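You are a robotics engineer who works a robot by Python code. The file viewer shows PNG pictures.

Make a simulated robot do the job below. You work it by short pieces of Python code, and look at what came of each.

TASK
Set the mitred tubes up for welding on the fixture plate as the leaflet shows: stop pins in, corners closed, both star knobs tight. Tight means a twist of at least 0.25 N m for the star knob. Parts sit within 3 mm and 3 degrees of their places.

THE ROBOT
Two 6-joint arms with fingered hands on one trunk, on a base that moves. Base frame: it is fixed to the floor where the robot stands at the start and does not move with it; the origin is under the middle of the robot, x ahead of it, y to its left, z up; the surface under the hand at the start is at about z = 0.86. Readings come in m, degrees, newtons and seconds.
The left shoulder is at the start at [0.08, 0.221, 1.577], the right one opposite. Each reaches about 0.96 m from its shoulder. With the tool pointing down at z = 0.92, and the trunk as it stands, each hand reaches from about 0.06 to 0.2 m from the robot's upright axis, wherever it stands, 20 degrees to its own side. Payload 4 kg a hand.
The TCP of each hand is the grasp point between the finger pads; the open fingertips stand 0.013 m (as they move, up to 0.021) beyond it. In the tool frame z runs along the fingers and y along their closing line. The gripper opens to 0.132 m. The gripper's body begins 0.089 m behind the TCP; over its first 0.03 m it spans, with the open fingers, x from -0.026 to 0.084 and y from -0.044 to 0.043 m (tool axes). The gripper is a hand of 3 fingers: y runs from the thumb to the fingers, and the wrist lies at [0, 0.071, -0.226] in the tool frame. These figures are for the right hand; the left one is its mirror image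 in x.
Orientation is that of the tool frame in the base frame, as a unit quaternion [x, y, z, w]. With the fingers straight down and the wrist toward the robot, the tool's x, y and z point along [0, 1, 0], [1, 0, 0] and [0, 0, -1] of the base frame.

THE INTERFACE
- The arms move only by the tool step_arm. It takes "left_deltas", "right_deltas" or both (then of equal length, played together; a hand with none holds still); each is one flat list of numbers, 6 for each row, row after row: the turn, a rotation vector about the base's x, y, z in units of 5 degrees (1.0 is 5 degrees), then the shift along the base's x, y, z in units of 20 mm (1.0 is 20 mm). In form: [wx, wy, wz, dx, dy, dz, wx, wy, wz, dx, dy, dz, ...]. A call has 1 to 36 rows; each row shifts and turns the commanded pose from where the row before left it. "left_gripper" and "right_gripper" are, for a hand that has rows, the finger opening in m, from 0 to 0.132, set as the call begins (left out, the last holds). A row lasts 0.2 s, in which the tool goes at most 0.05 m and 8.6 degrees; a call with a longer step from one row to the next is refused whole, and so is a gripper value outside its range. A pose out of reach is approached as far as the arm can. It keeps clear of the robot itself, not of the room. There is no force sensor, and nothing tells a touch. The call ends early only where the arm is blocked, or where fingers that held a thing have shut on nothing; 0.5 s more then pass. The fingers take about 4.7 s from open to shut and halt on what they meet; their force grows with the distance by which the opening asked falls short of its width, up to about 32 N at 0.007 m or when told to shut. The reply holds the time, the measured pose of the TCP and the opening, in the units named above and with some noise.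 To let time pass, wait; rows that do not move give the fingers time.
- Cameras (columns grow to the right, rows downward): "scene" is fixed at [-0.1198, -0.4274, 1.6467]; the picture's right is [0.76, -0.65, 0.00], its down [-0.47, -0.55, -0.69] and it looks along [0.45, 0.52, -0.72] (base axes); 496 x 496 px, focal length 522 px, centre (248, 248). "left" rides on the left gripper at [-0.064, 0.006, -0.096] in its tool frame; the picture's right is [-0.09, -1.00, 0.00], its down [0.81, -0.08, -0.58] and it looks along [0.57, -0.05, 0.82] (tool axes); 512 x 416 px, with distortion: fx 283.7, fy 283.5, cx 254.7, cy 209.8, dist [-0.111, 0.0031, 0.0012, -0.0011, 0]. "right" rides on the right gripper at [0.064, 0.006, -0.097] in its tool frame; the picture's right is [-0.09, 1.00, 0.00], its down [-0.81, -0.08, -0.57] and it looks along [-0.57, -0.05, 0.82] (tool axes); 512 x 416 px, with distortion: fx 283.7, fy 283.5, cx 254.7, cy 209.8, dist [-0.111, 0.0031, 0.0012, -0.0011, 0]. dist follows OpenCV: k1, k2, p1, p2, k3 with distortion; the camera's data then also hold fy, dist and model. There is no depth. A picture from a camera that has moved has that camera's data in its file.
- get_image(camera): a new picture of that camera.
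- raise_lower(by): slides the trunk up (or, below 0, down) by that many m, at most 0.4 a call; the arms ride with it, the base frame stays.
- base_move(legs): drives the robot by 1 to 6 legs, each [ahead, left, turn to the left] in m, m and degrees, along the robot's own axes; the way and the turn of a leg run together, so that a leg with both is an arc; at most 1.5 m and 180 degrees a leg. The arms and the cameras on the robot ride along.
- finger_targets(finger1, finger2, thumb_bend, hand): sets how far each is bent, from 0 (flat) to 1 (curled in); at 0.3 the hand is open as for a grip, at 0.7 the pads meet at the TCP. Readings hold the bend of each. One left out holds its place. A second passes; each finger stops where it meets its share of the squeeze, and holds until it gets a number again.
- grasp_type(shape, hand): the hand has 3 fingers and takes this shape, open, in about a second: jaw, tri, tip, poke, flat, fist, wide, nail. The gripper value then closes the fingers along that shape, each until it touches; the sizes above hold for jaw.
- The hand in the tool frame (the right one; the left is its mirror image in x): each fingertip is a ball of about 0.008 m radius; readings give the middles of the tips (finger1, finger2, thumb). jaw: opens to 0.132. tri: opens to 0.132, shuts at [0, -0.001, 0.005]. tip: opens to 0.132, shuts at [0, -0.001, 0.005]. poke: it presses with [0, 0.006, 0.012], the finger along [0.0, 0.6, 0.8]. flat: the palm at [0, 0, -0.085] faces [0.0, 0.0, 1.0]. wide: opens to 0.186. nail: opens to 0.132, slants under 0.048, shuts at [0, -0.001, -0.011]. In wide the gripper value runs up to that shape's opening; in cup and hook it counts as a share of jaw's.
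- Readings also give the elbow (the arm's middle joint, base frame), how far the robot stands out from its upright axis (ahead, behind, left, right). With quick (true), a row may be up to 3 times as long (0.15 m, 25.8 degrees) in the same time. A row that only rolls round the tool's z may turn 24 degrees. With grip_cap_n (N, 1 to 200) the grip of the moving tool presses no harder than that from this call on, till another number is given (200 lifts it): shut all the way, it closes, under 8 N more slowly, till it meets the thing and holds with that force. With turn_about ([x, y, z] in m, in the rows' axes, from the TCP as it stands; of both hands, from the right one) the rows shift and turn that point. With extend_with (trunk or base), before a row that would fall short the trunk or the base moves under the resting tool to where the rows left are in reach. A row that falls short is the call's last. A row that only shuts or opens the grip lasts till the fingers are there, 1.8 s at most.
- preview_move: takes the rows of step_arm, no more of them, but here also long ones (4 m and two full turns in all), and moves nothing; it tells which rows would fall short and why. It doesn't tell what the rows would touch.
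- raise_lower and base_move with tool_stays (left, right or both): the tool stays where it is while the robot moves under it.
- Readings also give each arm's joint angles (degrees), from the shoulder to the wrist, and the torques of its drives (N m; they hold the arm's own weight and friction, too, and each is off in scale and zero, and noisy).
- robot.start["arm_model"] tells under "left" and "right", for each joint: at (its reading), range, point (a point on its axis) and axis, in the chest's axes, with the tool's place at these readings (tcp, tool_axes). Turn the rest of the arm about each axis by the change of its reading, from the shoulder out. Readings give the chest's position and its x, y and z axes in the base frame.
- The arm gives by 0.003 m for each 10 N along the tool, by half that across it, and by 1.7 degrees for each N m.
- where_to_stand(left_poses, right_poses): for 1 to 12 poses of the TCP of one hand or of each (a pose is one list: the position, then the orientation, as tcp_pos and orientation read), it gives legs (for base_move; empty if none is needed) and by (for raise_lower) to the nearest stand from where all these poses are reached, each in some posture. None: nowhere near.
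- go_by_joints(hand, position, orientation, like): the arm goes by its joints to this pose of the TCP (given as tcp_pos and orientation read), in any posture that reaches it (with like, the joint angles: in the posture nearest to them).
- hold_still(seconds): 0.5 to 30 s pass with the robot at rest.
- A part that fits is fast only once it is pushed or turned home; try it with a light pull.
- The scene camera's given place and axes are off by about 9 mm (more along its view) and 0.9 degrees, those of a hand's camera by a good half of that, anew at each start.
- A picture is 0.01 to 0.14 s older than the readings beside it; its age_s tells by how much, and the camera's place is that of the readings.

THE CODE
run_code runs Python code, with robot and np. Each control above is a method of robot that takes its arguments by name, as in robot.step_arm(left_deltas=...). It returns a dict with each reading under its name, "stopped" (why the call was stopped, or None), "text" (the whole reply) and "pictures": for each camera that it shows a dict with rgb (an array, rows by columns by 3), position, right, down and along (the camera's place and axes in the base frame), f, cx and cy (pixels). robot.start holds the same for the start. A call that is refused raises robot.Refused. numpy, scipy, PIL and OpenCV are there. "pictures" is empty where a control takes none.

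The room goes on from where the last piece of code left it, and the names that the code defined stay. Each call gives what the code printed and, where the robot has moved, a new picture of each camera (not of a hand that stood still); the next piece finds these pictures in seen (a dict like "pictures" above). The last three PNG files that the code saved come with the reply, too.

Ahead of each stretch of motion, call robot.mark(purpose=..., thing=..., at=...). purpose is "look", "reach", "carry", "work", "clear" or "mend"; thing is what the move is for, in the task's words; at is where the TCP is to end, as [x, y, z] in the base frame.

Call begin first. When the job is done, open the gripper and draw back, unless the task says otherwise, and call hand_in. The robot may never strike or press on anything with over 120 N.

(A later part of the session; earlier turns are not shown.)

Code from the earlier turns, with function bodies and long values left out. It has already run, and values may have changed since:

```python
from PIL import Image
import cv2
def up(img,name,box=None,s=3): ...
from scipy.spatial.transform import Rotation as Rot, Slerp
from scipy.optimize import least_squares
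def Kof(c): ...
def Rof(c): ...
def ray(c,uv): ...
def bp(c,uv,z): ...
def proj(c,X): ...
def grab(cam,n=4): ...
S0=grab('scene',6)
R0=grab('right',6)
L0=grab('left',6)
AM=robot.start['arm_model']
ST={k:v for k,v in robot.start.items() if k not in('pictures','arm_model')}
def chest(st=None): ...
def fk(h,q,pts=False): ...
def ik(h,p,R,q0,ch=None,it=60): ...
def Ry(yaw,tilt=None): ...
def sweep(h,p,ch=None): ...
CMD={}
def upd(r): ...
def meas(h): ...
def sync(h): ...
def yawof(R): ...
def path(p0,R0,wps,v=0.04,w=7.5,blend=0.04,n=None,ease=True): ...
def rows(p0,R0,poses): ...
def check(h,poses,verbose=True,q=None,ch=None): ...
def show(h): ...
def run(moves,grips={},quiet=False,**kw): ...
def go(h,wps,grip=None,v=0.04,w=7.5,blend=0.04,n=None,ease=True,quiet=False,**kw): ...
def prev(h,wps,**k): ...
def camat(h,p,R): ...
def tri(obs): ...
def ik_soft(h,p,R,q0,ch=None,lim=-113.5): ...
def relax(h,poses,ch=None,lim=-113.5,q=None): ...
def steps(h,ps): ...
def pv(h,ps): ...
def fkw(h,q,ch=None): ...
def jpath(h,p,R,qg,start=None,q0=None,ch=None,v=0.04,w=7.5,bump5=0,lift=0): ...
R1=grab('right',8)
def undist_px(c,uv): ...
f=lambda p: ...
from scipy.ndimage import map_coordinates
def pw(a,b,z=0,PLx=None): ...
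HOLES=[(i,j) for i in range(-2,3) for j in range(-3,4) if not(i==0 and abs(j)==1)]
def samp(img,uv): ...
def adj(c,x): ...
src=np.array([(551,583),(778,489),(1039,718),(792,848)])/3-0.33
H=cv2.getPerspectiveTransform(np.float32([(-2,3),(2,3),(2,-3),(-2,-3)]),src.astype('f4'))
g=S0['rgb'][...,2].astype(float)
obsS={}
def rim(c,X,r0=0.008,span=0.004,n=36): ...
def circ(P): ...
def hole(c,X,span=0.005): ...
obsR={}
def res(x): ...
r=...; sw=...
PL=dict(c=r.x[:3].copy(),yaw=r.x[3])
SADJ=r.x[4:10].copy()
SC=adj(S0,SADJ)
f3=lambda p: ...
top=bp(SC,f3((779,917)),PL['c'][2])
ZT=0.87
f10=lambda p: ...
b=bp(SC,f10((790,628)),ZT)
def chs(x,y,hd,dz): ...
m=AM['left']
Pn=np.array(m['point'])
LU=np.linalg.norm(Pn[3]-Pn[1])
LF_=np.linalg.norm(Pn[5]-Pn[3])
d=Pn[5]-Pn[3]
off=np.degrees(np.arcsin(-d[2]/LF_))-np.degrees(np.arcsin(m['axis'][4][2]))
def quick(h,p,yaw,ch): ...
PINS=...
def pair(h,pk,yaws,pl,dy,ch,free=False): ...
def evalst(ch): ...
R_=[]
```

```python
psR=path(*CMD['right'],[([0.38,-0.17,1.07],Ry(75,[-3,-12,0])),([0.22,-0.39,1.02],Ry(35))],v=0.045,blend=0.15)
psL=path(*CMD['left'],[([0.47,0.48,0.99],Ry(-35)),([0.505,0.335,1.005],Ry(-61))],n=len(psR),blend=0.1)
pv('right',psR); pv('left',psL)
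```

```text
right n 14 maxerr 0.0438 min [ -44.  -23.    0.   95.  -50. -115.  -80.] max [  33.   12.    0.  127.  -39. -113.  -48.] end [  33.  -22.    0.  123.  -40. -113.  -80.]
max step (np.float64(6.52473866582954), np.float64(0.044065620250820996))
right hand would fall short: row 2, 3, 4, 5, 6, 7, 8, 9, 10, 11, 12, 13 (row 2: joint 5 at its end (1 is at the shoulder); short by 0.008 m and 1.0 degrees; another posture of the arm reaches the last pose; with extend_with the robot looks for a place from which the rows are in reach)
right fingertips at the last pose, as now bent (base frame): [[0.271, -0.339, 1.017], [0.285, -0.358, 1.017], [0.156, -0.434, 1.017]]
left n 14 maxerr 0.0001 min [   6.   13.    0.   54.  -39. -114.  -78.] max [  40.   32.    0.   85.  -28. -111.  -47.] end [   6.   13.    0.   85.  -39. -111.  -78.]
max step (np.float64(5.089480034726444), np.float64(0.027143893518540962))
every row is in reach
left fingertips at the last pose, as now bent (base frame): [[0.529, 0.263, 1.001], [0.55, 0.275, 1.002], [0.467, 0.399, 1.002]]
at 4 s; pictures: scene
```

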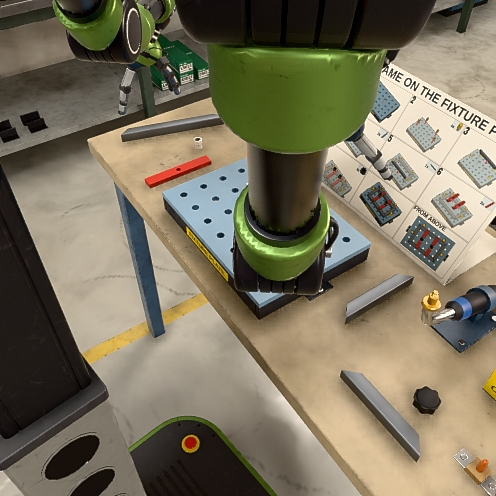

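```python
wps=jpath('right',[0.22,-0.39,1.02],Ry(37),[33,-22,0,123,-40,-113,-80])
psR=path(*CMD['right'],wps,v=0.047)
for p,R in psR: print(p,R[:,2],round(yawof(R)))
psL=path(*CMD['left'],[([0.47,0.48,0.99],Ry(-35)),([0.505,0.335,1.005],Ry(-61))],n=len(psR),blend=0.1)
check('right',psR);check('left',psL);print(steps('right',psR))
print(robot.preview_move(right_deltas=rows(*CMD['right'],psR),left_deltas=rows(*CMD['left'],psL))['text'])
```

```text
[0.5319 0.0179 1.0852] [ 0.5295 -0.0178 -0.8481] 85
[ 0.5342 -0.0217  1.0768] [ 0.5007 -0.0489 -0.8642] 82
[ 0.5326 -0.0663  1.0677] [ 0.4648 -0.0791 -0.8819] 79
[ 0.5265 -0.1104  1.0591] [ 0.4256 -0.1053 -0.8987] 76
[ 0.5156 -0.1536  1.0512] [ 0.3836 -0.1268 -0.9148] 73
[ 0.4999 -0.1954  1.0438] [ 0.339  -0.143  -0.9299] 69
[ 0.4793 -0.2351  1.0371] [ 0.2923 -0.1527 -0.944 ] 66
[ 0.4539 -0.2723  1.0313] [ 0.2445 -0.1554 -0.9571] 62
[ 0.4238 -0.3059  1.0263] [ 0.1963 -0.1506 -0.9689] 58
[ 0.3893 -0.335   1.0223] [ 0.149  -0.1379 -0.9792] 54
[ 0.3509 -0.3589  1.0195] [ 0.1038 -0.1167 -0.9877] 50
[ 0.3093 -0.3765  1.0181] [ 0.0625 -0.0867 -0.9943] 46
[ 0.2653 -0.3869  1.0182] [ 0.027  -0.0478 -0.9985] 42
[ 0.2336 -0.3895  1.0194] [ 0.0074 -0.0148 -0.9999] 38
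[ 0.22 -0.39  1.02] [ 0.  0. -1.] 37
right n 15 maxerr 0.0 min [ -43.  -22.    0.   93.  -50. -112.  -82.] max [  33.   13.    0.  124.  -40. -111.  -47.] end [  33.  -22.    0.  124.  -40. -112.  -82.]
left n 15 maxerr 0.0001 min [   6.   13.    0.   53.  -39. -114.  -78.] max [  40.   32.    0.   85.  -28. -111.  -47.] end [   6.   13.    0.   85.  -39. -111.  -78.]
(np.float64(5.41391874795493), np.float64(0.04555030182125606))
every row is in reach
left fingertips at the last pose, as now bent (base frame): [[0.529, 0.263, 1.002], [0.55, 0.275, 1.002], [0.467, 0.4, 1.003]]
right fingertips at the last pose, as now bent (base frame): [[0.269, -0.337, 1.017], [0.284, -0.356, 1.017], [0.158, -0.436, 1.017]]
at 4 s; pictures: scene
```

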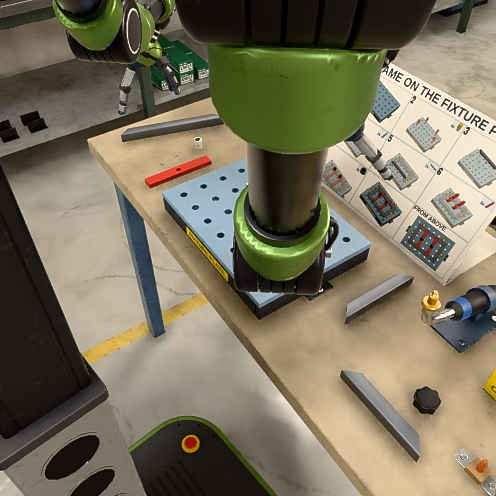

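```python
RC0=adj(R0,r.x[10:16])
print('ring',tri([(SC,f3((1385,915))),(RC0,(203,382))]))
print('neck',tri([(SC,f3((1315,950))),(RC0,(125,408))]))
for z in (0.98,1.0,1.02,1.04): print(bp(SC,f3((1303,875)),z))
print('tubeC tip',tri([(SC,f3((1242,832))),(RC0,(243,253))]))
print('knob',tri([(SC,f3((1282,1192))),(RC0,(122,348))]))
up(S0['rgb'],'a.png',(400,260,496,360),s=10); up(R0['rgb'],'b.png',(60,280,380,416),s=4)
```

```text
ring (array([ 0.4965, -0.2423,  0.9527]), [array([-2.9,  1.4]), array([3.5, 3.4])])
neck (array([ 0.4199, -0.2375,  0.9837]), [array([-4.1,  1.4]), array([4.7, 4.3])])
[ 0.4683 -0.2048  0.98  ]
[ 0.4508 -0.211   1.    ]
[ 0.4332 -0.2172  1.02  ]
[ 0.4157 -0.2234  1.04  ]
tubeC tip (array([ 0.5512, -0.1242,  0.8792]), [array([-2.7,  0.9]), array([4.2, 3.5])])
knob (array([ 0.3575, -0.294 ,  0.8826]), [array([-2.8,  0.5]), array([2.4, 1.9])])
at 4 s; pictures: a.png, b.png
```

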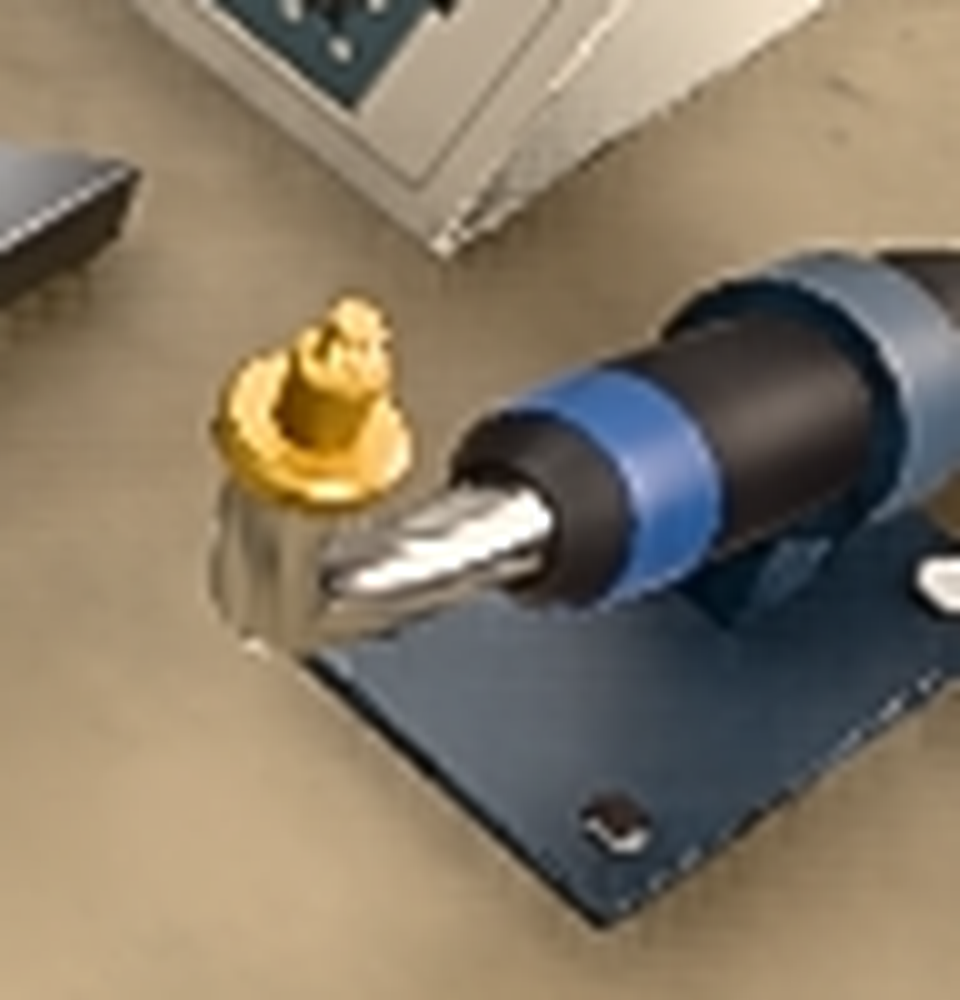

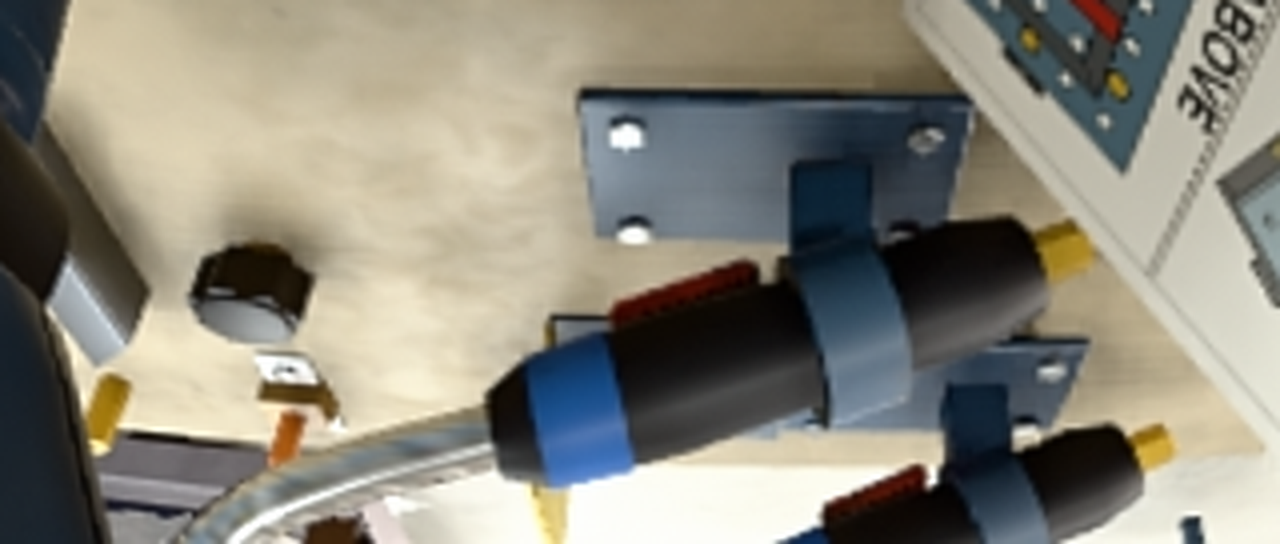

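```python
a=bp(RC0,(273,362),0.94); b=bp(RC0,(305,403),0.94); print(a,b,b-a)
T1=[(0.63,-0.26,0.91),(0.4965,-0.245,0.955),(0.42,-0.237,0.985),(0.39,-0.233,1.03),(0.385,-0.233,1.08)]
def dens(P,n=8): 
    P=np.array(P); return np.vstack([np.linspace(P[i],P[i+1],n) for i in range(len(P)-1)])
OBS=np.vstack([dens(T1),dens(T1)+(b-a)])
def spheres(h,p,R,gap=0.132):
    s=1 if h=='right' else -1; g=gap/2+.008
    L=[((0,g,.005),.022),((0,-g,.005),.012),((0,max(g,.045),-.04),.028),((0,-max(g,.045),-.04),.015),((0,0,-.11),.055),((s*.064,0,-.11),.03),((0,.025,-.17),.05),((0,.071,-.226),.07)]
    return [(p+R@np.array(c),r) for c,r in L]
def clear(h,ps,gap=0.132,O=None):
    O=OBS if O is None else O
    return [round(float(min(np.linalg.norm(O-c,axis=1).min()-r for c,r in spheres(h,p,R,gap))),3) for p,R in ps]
qp=[30,20,0,112,-50,-105,-60]
pp,Rp=fkw('right',qp); print(pp,Rp)
wps=jpath('right',pp,Rp,qp,lift=0.025,bump5=5); psR=path(*CMD['right'],wps,v=0.047)
for p,R in psR: print(p,R[:,2],round(yawof(R)))
print(clear('right',psR)); check('right',psR); print(steps('right',psR))
psL=path(*CMD['left'],[([0.47,0.50,0.99],Ry(-33)),([0.50,0.375,1.005],Ry(-60))],n=len(psR),blend=0.1)
print(robot.preview_move(right_deltas=rows(*CMD['right'],psR),left_deltas=rows(*CMD['left'],psL))['text'])
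```

```text
[ 0.5695 -0.2197  0.94  ] [ 0.6069 -0.3444  0.94  ] [ 0.0375 -0.1247  0.    ]
[ 0.5128 -0.609   1.2793] [[-0.1528  0.8582  0.49  ]
 [ 0.6578  0.4584 -0.5977]
 [-0.7376  0.231  -0.6345]]
[0.545  0.0253 1.0991] [ 0.5598 -0.0016 -0.8286] 85
[ 0.5706 -0.0025  1.1153] [ 0.5859 -0.007  -0.8103] 83
[ 0.5941 -0.0376  1.1325] [ 0.6059 -0.0292 -0.795 ] 80
[ 0.6136 -0.0755  1.149 ] [ 0.6232 -0.0566 -0.78  ] 77
[ 0.6293 -0.1153  1.1648] [ 0.6378 -0.0878 -0.7652] 74
[ 0.6413 -0.1569  1.1799] [ 0.6494 -0.1224 -0.7505] 70
[ 0.6494 -0.1995  1.194 ] [ 0.6576 -0.1609 -0.736 ] 67
[ 0.6535 -0.2431  1.2073] [ 0.6621 -0.2018 -0.7218] 63
[ 0.6537 -0.2871  1.2195] [ 0.6628 -0.2446 -0.7077] 60
[ 0.6499 -0.3313  1.2307] [ 0.6594 -0.2891 -0.694 ] 56
[ 0.6421 -0.3751  1.2408] [ 0.6512 -0.3352 -0.6809] 53
[ 0.6303 -0.4183  1.25  ] [ 0.6385 -0.3816 -0.6683] 49
[ 0.6146 -0.4605  1.2582] [ 0.6213 -0.428  -0.6563] 45
[ 0.5951 -0.5012  1.2655] [ 0.599  -0.4741 -0.6453] 41
[ 0.5718 -0.54    1.2718] [ 0.5712 -0.519  -0.636 ] 37
[ 0.5441 -0.5758  1.2765] [ 0.5353 -0.5608 -0.6316] 33
[ 0.5222 -0.5991  1.2785] [ 0.5039 -0.587  -0.6336] 30
[ 0.5128 -0.609   1.2793] [ 0.49   -0.5977 -0.6345] 28
[0.217, 0.214, 0.211, 0.211, 0.203, 0.199, 0.198, 0.2, 0.206, 0.207, 0.2, 0.197, 0.198, 0.203, 0.211, 0.222, 0.231, 0.236]
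right n 18 maxerr 0.0002 min [ -42.   14.    0.   93.  -51. -110.  -60.] max [  30.   20.    0.  112.  -50. -104.  -47.] end [  30.   20.    0.  112.  -50. -105.  -60.]
(np.float64(4.424431329194548), np.float64(0.04574769302256871))
every row is in reach
left fingertips at the last pose, as now bent (base frame): [[0.525, 0.304, 1.001], [0.546, 0.316, 1.001], [0.461, 0.439, 1.002]]
right fingertips at the last pose, as now bent (base frame): [[0.575, -0.571, 1.286], [0.578, -0.587, 1.304], [0.448, -0.647, 1.261]]
at 4 s; pictures: scene
```

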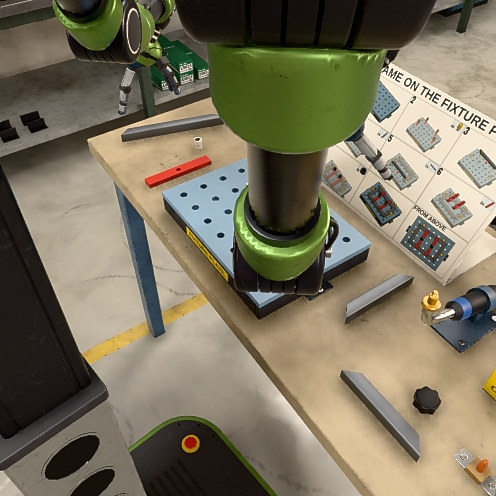

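```python
def ride(p,R,x,y,hd):
    Z=Rot.from_euler('z',hd,degrees=True).as_matrix(); return Z@p+[x,y,0],Z@R
for qp in ([20,15,0,108,-48,-105,-70],[18,12,0,112,-48,-108,-68],[15,15,0,106,-48,-108,-68]):
    pp,Rp=fkw('right',qp); print(qp,pp,Rp[:,2],yawof(Rp))
    wps=jpath('right',pp,Rp,qp,lift=0.02,bump5=3); psR=path(*CMD['right'],wps,v=0.047)
    print(clear('right',psR)); check('right',psR); print(clear('right',[ride(pp,Rp,.15*s,.125*s,-8*s) for s in np.linspace(0,1,5)]),ride(pp,Rp,.15,.125,-8)[0])
    ch=chs(.15,.125,-8,0)
    JR=[ch[0]+ch[1]@j[0] for j in fk('right',qp,True)[2]]
    for z in (0.02,0.07):
        ql,e=ik('left',pw(0,-.15,z),Ry(-140),[-60,0,0,100,-40,-110,-80],ch); JL=[ch[0]+ch[1]@j[0] for j in fk('left',ql,True)[2]]
        A=dens([JR[1],JR[3],JR[5]]);B=dens([JL[1],JL[3],JL[5]]); print('   ',np.round(ql),e,np.linalg.norm(A[:,None]-B[None],axis=2).min())
```

```text
[20, 15, 0, 108, -48, -105, -70] [ 0.5441 -0.5016  1.1892] [ 0.4501 -0.3638 -0.8155] 43.683809523621036
[0.214, 0.206, 0.198, 0.194, 0.181, 0.172, 0.166, 0.165, 0.167, 0.16, 0.149, 0.143, 0.143, 0.146, 0.149]
right n 15 maxerr 0.0002 min [ -42.   14.    0.   93.  -51. -110.  -70.] max [  20.   16.    0.  108.  -48. -105.  -48.] end [  20.   15.    0.  108.  -48. -105.  -70.]
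[0.149, 0.15, 0.155, 0.164, 0.175] [ 0.619  -0.4475  1.1892]
    [ -68.   -2.    0.   92.  -37. -107.  -69.] 0.00012939345010653993 0.15638614460169736
    [ -68.   -2.    0.  100.  -39. -113.  -75.] 3.893832010442649e-05 0.14484773965401282
[18, 12, 0, 112, -48, -108, -68] [ 0.5289 -0.4774  1.1859] [ 0.4547 -0.3558 -0.8165] 42.40890593644401
[0.213, 0.203, 0.193, 0.187, 0.175, 0.164, 0.158, 0.156, 0.155, 0.148, 0.138, 0.133, 0.134, 0.136]
right n 14 maxerr 0.0002 min [ -42.   12.    0.   93.  -51. -111.  -68.] max [  18.   14.    0.  112.  -48. -107.  -47.] end [  18.   12.    0.  112.  -48. -108.  -68.]
[0.136, 0.138, 0.145, 0.155, 0.168] [ 0.6073 -0.4213  1.1859]
    [ -68.   -2.    0.   92.  -37. -107.  -69.] 0.00012939345010653993 0.14668873166259438
    [ -68.   -2.    0.  100.  -39. -113.  -75.] 3.893832010442649e-05 0.1367360362475424
[15, 15, 0, 106, -48, -108, -68] [ 0.5576 -0.4577  1.172 ] [ 0.4307 -0.3203 -0.8438] 45.13815895492324
[0.214, 0.205, 0.196, 0.191, 0.181, 0.17, 0.163, 0.16, 0.161, 0.156, 0.142, 0.134, 0.131, 0.131]
right n 14 maxerr 0.0002 min [ -42.   14.    0.   93.  -51. -111.  -68.] max [  15.   16.    0.  106.  -48. -107.  -48.] end [  15.   15.    0.  106.  -48. -108.  -68.]
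[0.131, 0.139, 0.15, 0.165, 0.182] [ 0.6385 -0.4059  1.172 ]
    [ -68.   -2.    0.   92.  -37. -107.  -69.] 0.00012939345010653993 0.14597741391909358
    [ -68.   -2.    0.  100.  -39. -113.  -75.] 3.893832010442649e-05 0.1335328083036645
at 4 s; pictures: none, as the robot has not moved
```

```python
qp=[25,19,0,100,-46,-105,-74]
pp,Rp=fkw('right',qp)
wps=jpath('right',pp,Rp,qp,lift=0.02,bump5=3); psR=path(*CMD['right'],wps,v=0.047); print(pp,clear('right',psR))
psL=path(*CMD['left'],[([0.47,0.50,0.99],Ry(-33)),([0.50,0.375,1.005],Ry(-60))],n=len(psR),blend=0.1)
t=robot.preview_move(right_deltas=rows(*CMD['right'],psR),left_deltas=rows(*CMD['left'],psL))['text']; print(t)
assert t.startswith('every') and min(clear('right',psR))>.1
robot.mark(purpose='reach',thing='stop pin',at=[0.50,0.375,1.005])
run({'right':psR,'left':psL},{'left':0.052,'right':0.06})
def snap(h,n=5):
    c=grab(h,n); c['st']=dict(ST); c['h']=h; c['cmd']=CMD[h]; return c
L1=snap('left'); R2=snap('right'); S2=grab('scene',6); up(S2['rgb'],'a.png',s=3); print(ST['left_fingertips'],ST['right_fingertips'])
```

```text
[ 0.5379 -0.5396  1.1653] [0.214, 0.206, 0.198, 0.191, 0.181, 0.171, 0.166, 0.165, 0.168, 0.158, 0.147, 0.141, 0.141, 0.147, 0.154, 0.158]
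every row is in reach
left fingertips at the last pose, as now bent (base frame): [[0.525, 0.304, 1.002], [0.545, 0.316, 1.002], [0.461, 0.439, 1.003]]
right fingertips at the last pose, as now bent (base frame): [[0.585, -0.485, 1.162], [0.599, -0.501, 1.173], [0.482, -0.592, 1.159]]
right t 8.6 p [ 0.5368 -0.5404  1.1683] yaw 42.3 z [ 0.3544 -0.3132 -0.8811] dp(mm) [-1.1 -0.8  3. ] dR [0.1 0.3 0.3] gap 0.0595 bend [0.52, 0.52, 0.52] 
   q [25.3, 18.6, 0.0, 101.5, -46.0, -105.5, -75.1] tq [-0.4, 14.23, 0.01, 7.45, -0.66, 0.1, 0.1] stopped None
left t 8.6 p [0.4982 0.3735 1.0059] yaw -60.0 z [ 0.0033  0.003  -1.    ] dp(mm) [-1.8 -1.5  0.9] dR [ 0.2 -0.2  0. ] gap 0.0517 bend [0.55, 0.55, 0.54] 
   q [11.4, 12.0, 0.0, 86.8, -40.0, -108.5, -81.0] tq [0.16, 11.78, -0.43, 6.0, -0.64, -0.16, -0.19] stopped None
[[-0.0126, 0.0335, 0.0058], [0.0117, 0.0327, 0.0049], [-0.0002, -0.0354, 0.004]] [[0.0117, 0.0388, 0.0055], [-0.0115, 0.0384, 0.0054], [0.0001, -0.0389, 0.0043]]
at 9 s; pictures: scene, right, left, a.png
```

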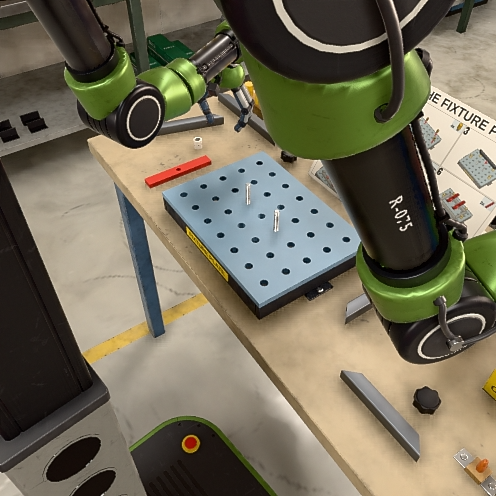

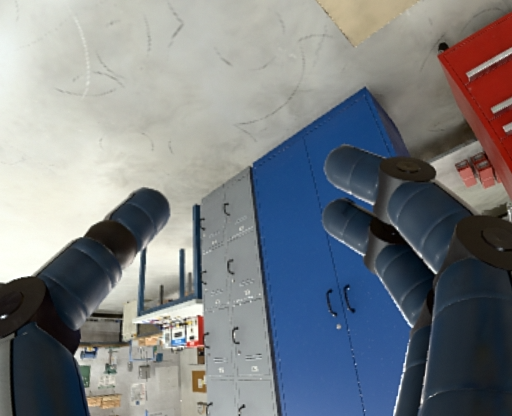

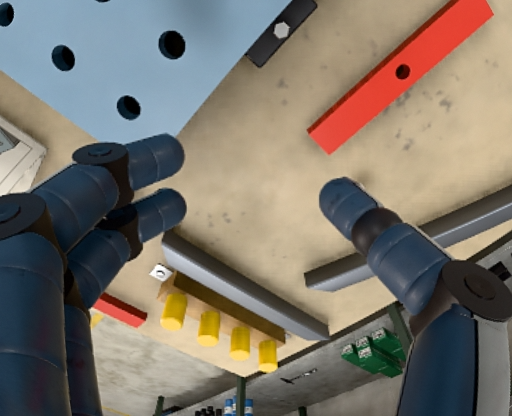

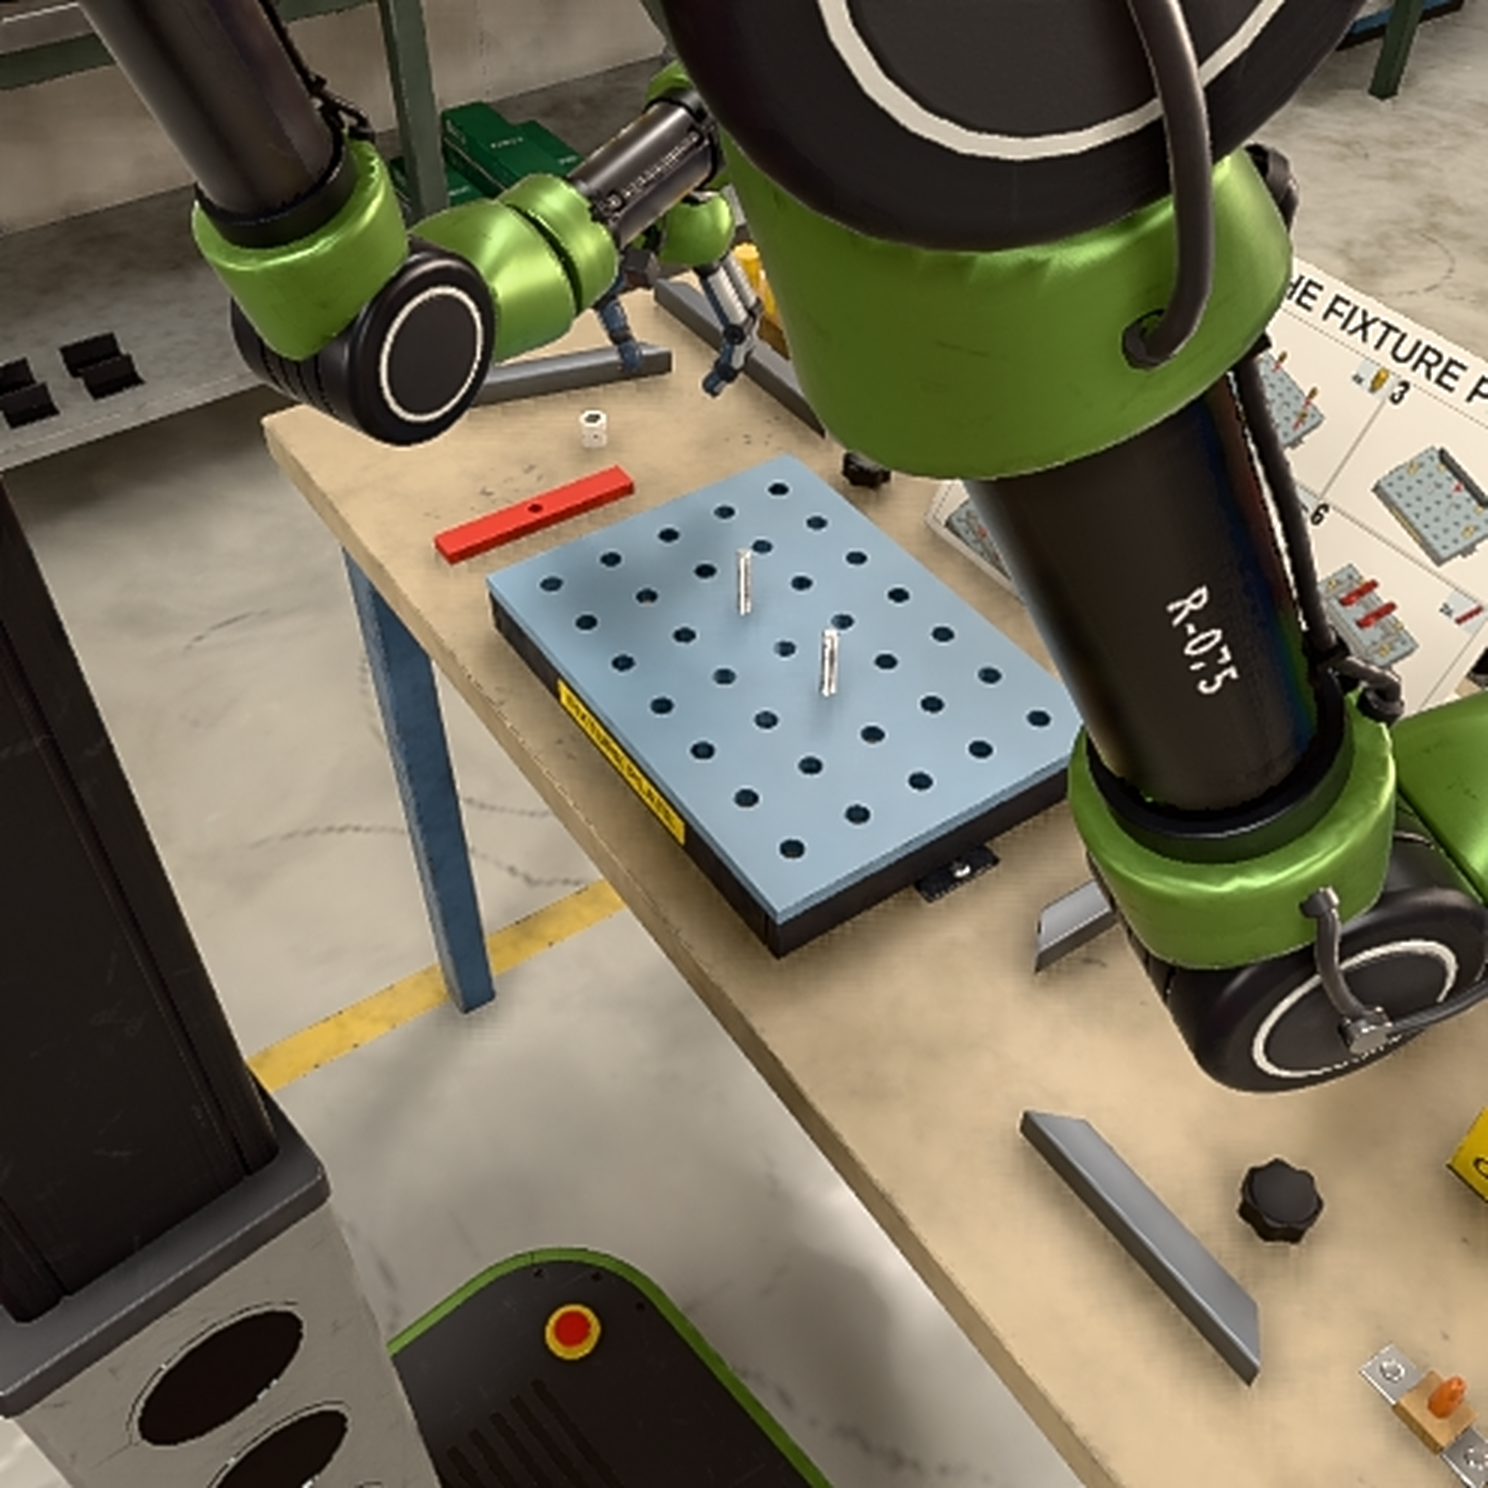

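```python
for ij in [(1,3),(2,3),(1,2)]:
    print(ij,pw(ij[0]*.05,ij[1]*.05),hole(L1,bp(L1,{(1,3):(172,45),(2,3):(128,107),(1,2):(63,58)}[ij],PL['c'][2])))
robot.mark(purpose='reach',thing='stop pin',at=[0.697,0.427,1.005])
r_=upd(robot.base_move(legs=[[0.141,0.135,-8]])); print(r_['text'])
sync('left');sync('right')
L2=snap('left'); up(L2['rgb'],'a.png',s=2.5)
```

```text
(1, 3) [0.4878 0.3113 0.9194] (array([171.3376,  44.6845]), array([0.4836, 0.3027, 0.9194]), np.float64(0.007936153175781545), np.float64(0.0835578672140901))
(2, 3) [0.5374 0.3053 0.9194] (array([128.1308, 107.5768]), array([0.533 , 0.2961, 0.9194]), np.float64(0.007901473687971314), np.float64(0.09806482803628182))
(1, 2) [0.4818 0.2616 0.9194] (array([62.605 , 57.8124]), array([0.5265, 0.2468, 0.9194]), np.float64(0.007916762140222147), np.float64(0.06346933487711753))
t: 11.0
left_tcp_pos: [0.697, 0.4246, 1.0069]
left_orientation: [0.982, 0.191, 0.003, -0.001]
left_finger_gap: 0.0517
left_shape: jaw
left_bend: [0.55, 0.55, 0.54]
left_fingertips: [[-0.0126, 0.0335, 0.0058], [0.0117, 0.0327, 0.0049], [-0.0002, -0.0354, 0.004]]
left_joint angles: [11.4, 11.9, 0.0, 86.9, -40.0, -108.4, -81.1]
left_joint torques: [0.51, 12.7, 0.31, 5.91, -0.59, -0.04, -0.09]
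left_elbow: [0.3773, 0.3397, 1.2162]
right_tcp_pos: [0.6057, -0.4865, 1.1691]
right_orientation: [0.461, 0.853, -0.088, 0.228]
right_finger_gap: 0.0595
right_shape: jaw
right_bend: [0.52, 0.52, 0.52]
right_fingertips: [[0.0117, 0.0388, 0.0055], [-0.0115, 0.0384, 0.0054], [0.0001, -0.0389, 0.0043]]
right_joint angles: [25.3, 18.6, 0.0, 101.6, -46.0, -105.6, -75.2]
right_joint torques: [-0.22, 14.8, -0.5, 7.24, -0.64, 0.26, 0.13]
right_elbow: [0.3308, -0.1902, 1.2355]
trunk travel left (down, up): [-0.83, 0.01]
robot x, y, heading: [0.1505, 0.1238, -8.2]
stands out: [0.589, 0.29, 0.44, 0.583]
chest position: [0.1552, 0.1236, 1.578]
chest axes: [[0.99, -0.1412, -0.0018], [0.1412, 0.99, 0.0006], [0.0017, -0.0008, 1.0]]
at 11 s; pictures: scene, right, left, a.png
```

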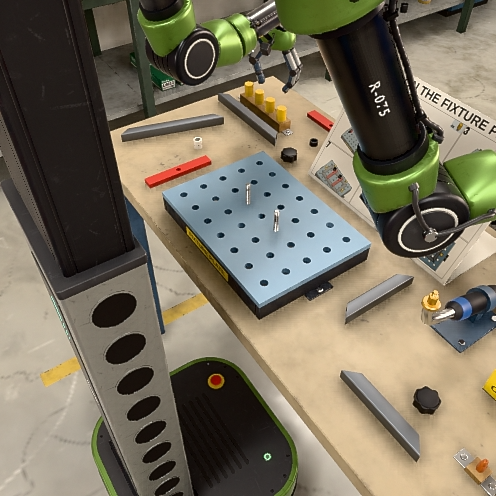

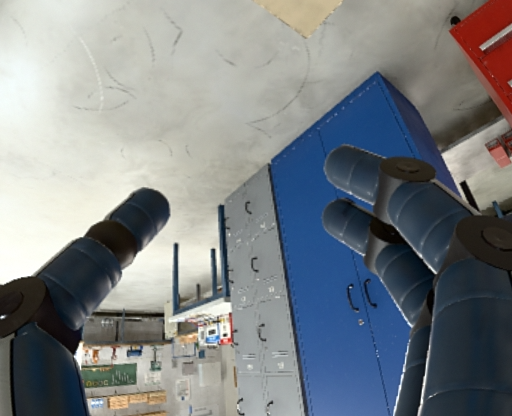

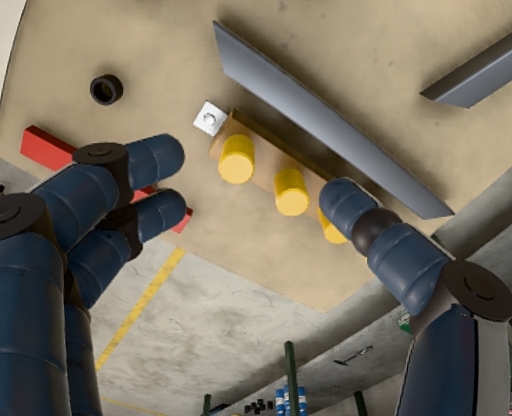

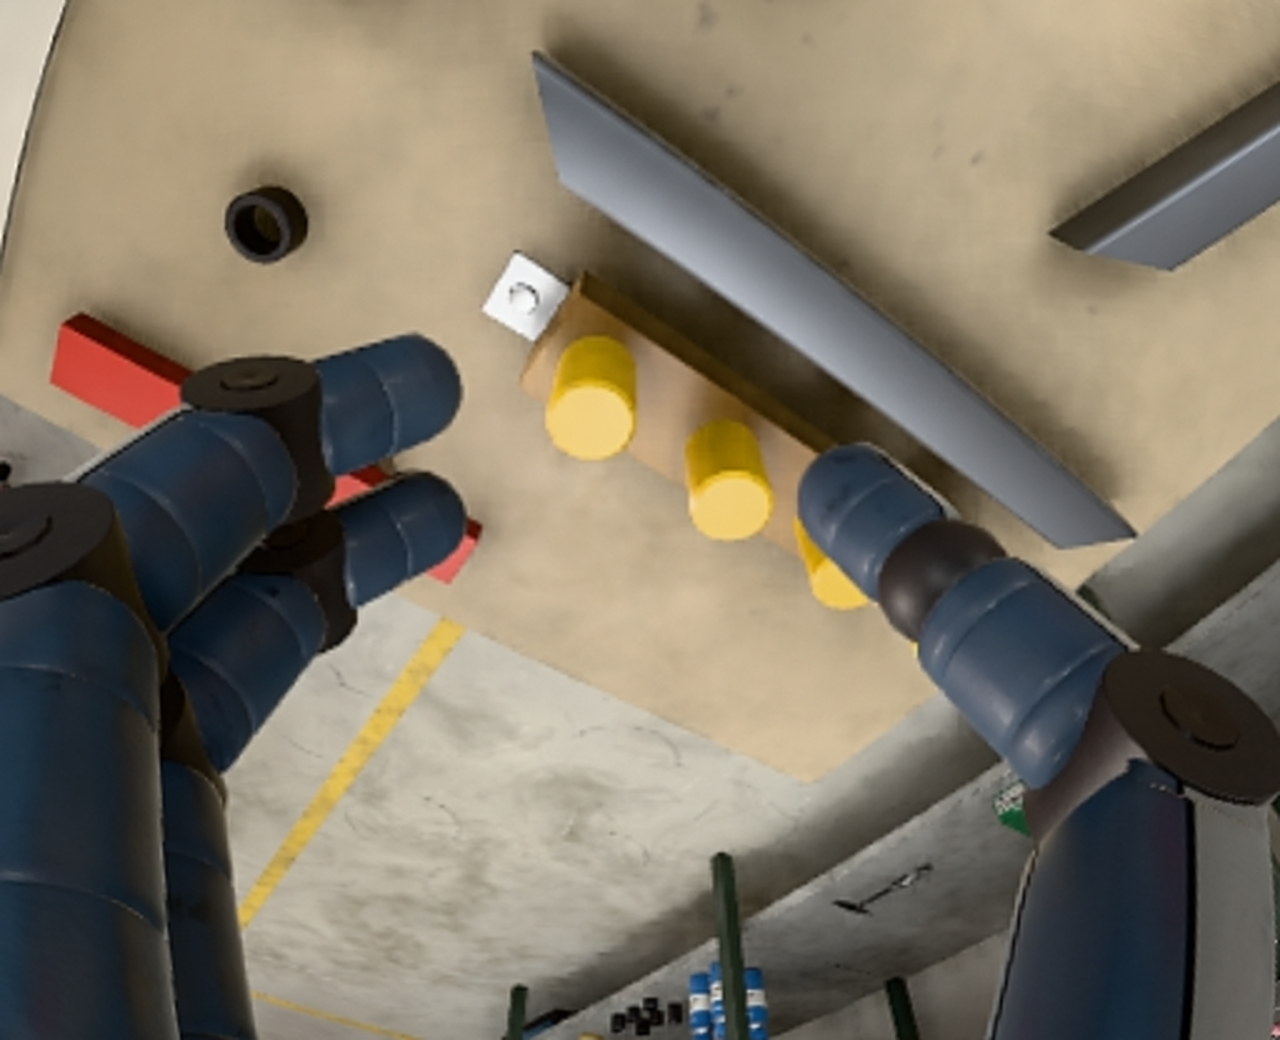

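```python
from PIL import ImageDraw
def view(c,name,box=None,s=3,lines=(),pts=(),gamma=1.0,grid=0):
    img=c['rgb'] if gamma==1 else (255*(c['rgb']/255.)**gamma).astype(np.uint8)
    box=box or (0,0,img.shape[1],img.shape[0]); box=tuple(int(b) for b in box)
    im=Image.fromarray(img).crop(box); im=im.resize((int(im.width*s),int(im.height*s)),Image.BICUBIC); d=ImageDraw.Draw(im)
    T=lambda u:[tuple(x) for x in (np.reshape(u,(-1,2))-box[:2]+.5)*s-.5]
    for L in lines:
        col='lime'
        if isinstance(L,tuple): L,col=L
        L=np.array(L); 
        for i in range(len(L)-1):
            if L[i:i+2].min()>-900: d.line(T(L[i:i+2]),fill=col,width=1)
    for p in pts:
        (x,y),=T(p); d.line([(x-5,y),(x+5,y)],fill='magenta'); d.line([(x,y-5),(x,y+5)],fill='magenta')
    if name: im.save(name)
    return im
def sph(c,X,r):
    d=X-c['position']; d/=np.linalg.norm(d); a=np.cross(d,c['down']); a/=np.linalg.norm(a); b=np.cross(d,a); t=np.linspace(0,2*np.pi,40)
    return proj(c,X+r*(np.outer(np.cos(t),a)+np.outer(np.sin(t),b)))
def ring(X,r,n=40,R=np.eye(3)):
    t=np.linspace(0,2*np.pi,n); return np.array(X)+r*np.c_[np.cos(t),np.sin(t),0*t]@R.T
st0={k:v for k,v in robot.start.items() if k!='pictures'}
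L0['st']=st0;L0['h']='left';R0['st']=st0;R0['h']='right';R1['h']='right'
def tpose(c):
    h=c['h']; return np.array(c['st'][h+'_tcp_pos']),Rot.from_quat(c['st'][h+'_orientation']).as_matrix()
for c in (L0,L1,L2,R0,R2):
    p,R=tpose(c); print(R.T@(c['position']-p),np.degrees(Rot.from_matrix(R.T@Rof(c)).as_rotvec()))
for i in range(4): print(robot.get_image(camera='left')['pictures']['left']['position'])
for c,n in ((L2,'a.png'),(R2,'b.png')):
    p,R=tpose(c); view(c,n,(100,120,420,270),4.5,[sph(c,p+R@t,.008) for t in np.array(c['st'][c['h']+'_fingertips'])])
view(L1,'c.png',(80,200,350,400),5.5)
```

```text
[-0.0652  0.0065 -0.0975] [-26.5456  29.1295 -91.9776]
[-0.0642  0.0068 -0.0982] [-26.4463  29.1607 -92.0925]
[-0.0658  0.0064 -0.0964] [-26.4024  29.0461 -91.975 ]
[ 0.0654  0.0061 -0.097 ] [-26.5702 -28.9929  92.2055]
[ 0.0646  0.0067 -0.0967] [-26.4733 -29.1174  92.1418]
[0.6379 0.3937 1.1029]
[0.6379 0.3937 1.1029]
[0.6379 0.3937 1.1029]
[0.6379 0.3937 1.1029]
at 11 s; pictures: a.png, b.png, c.png
```

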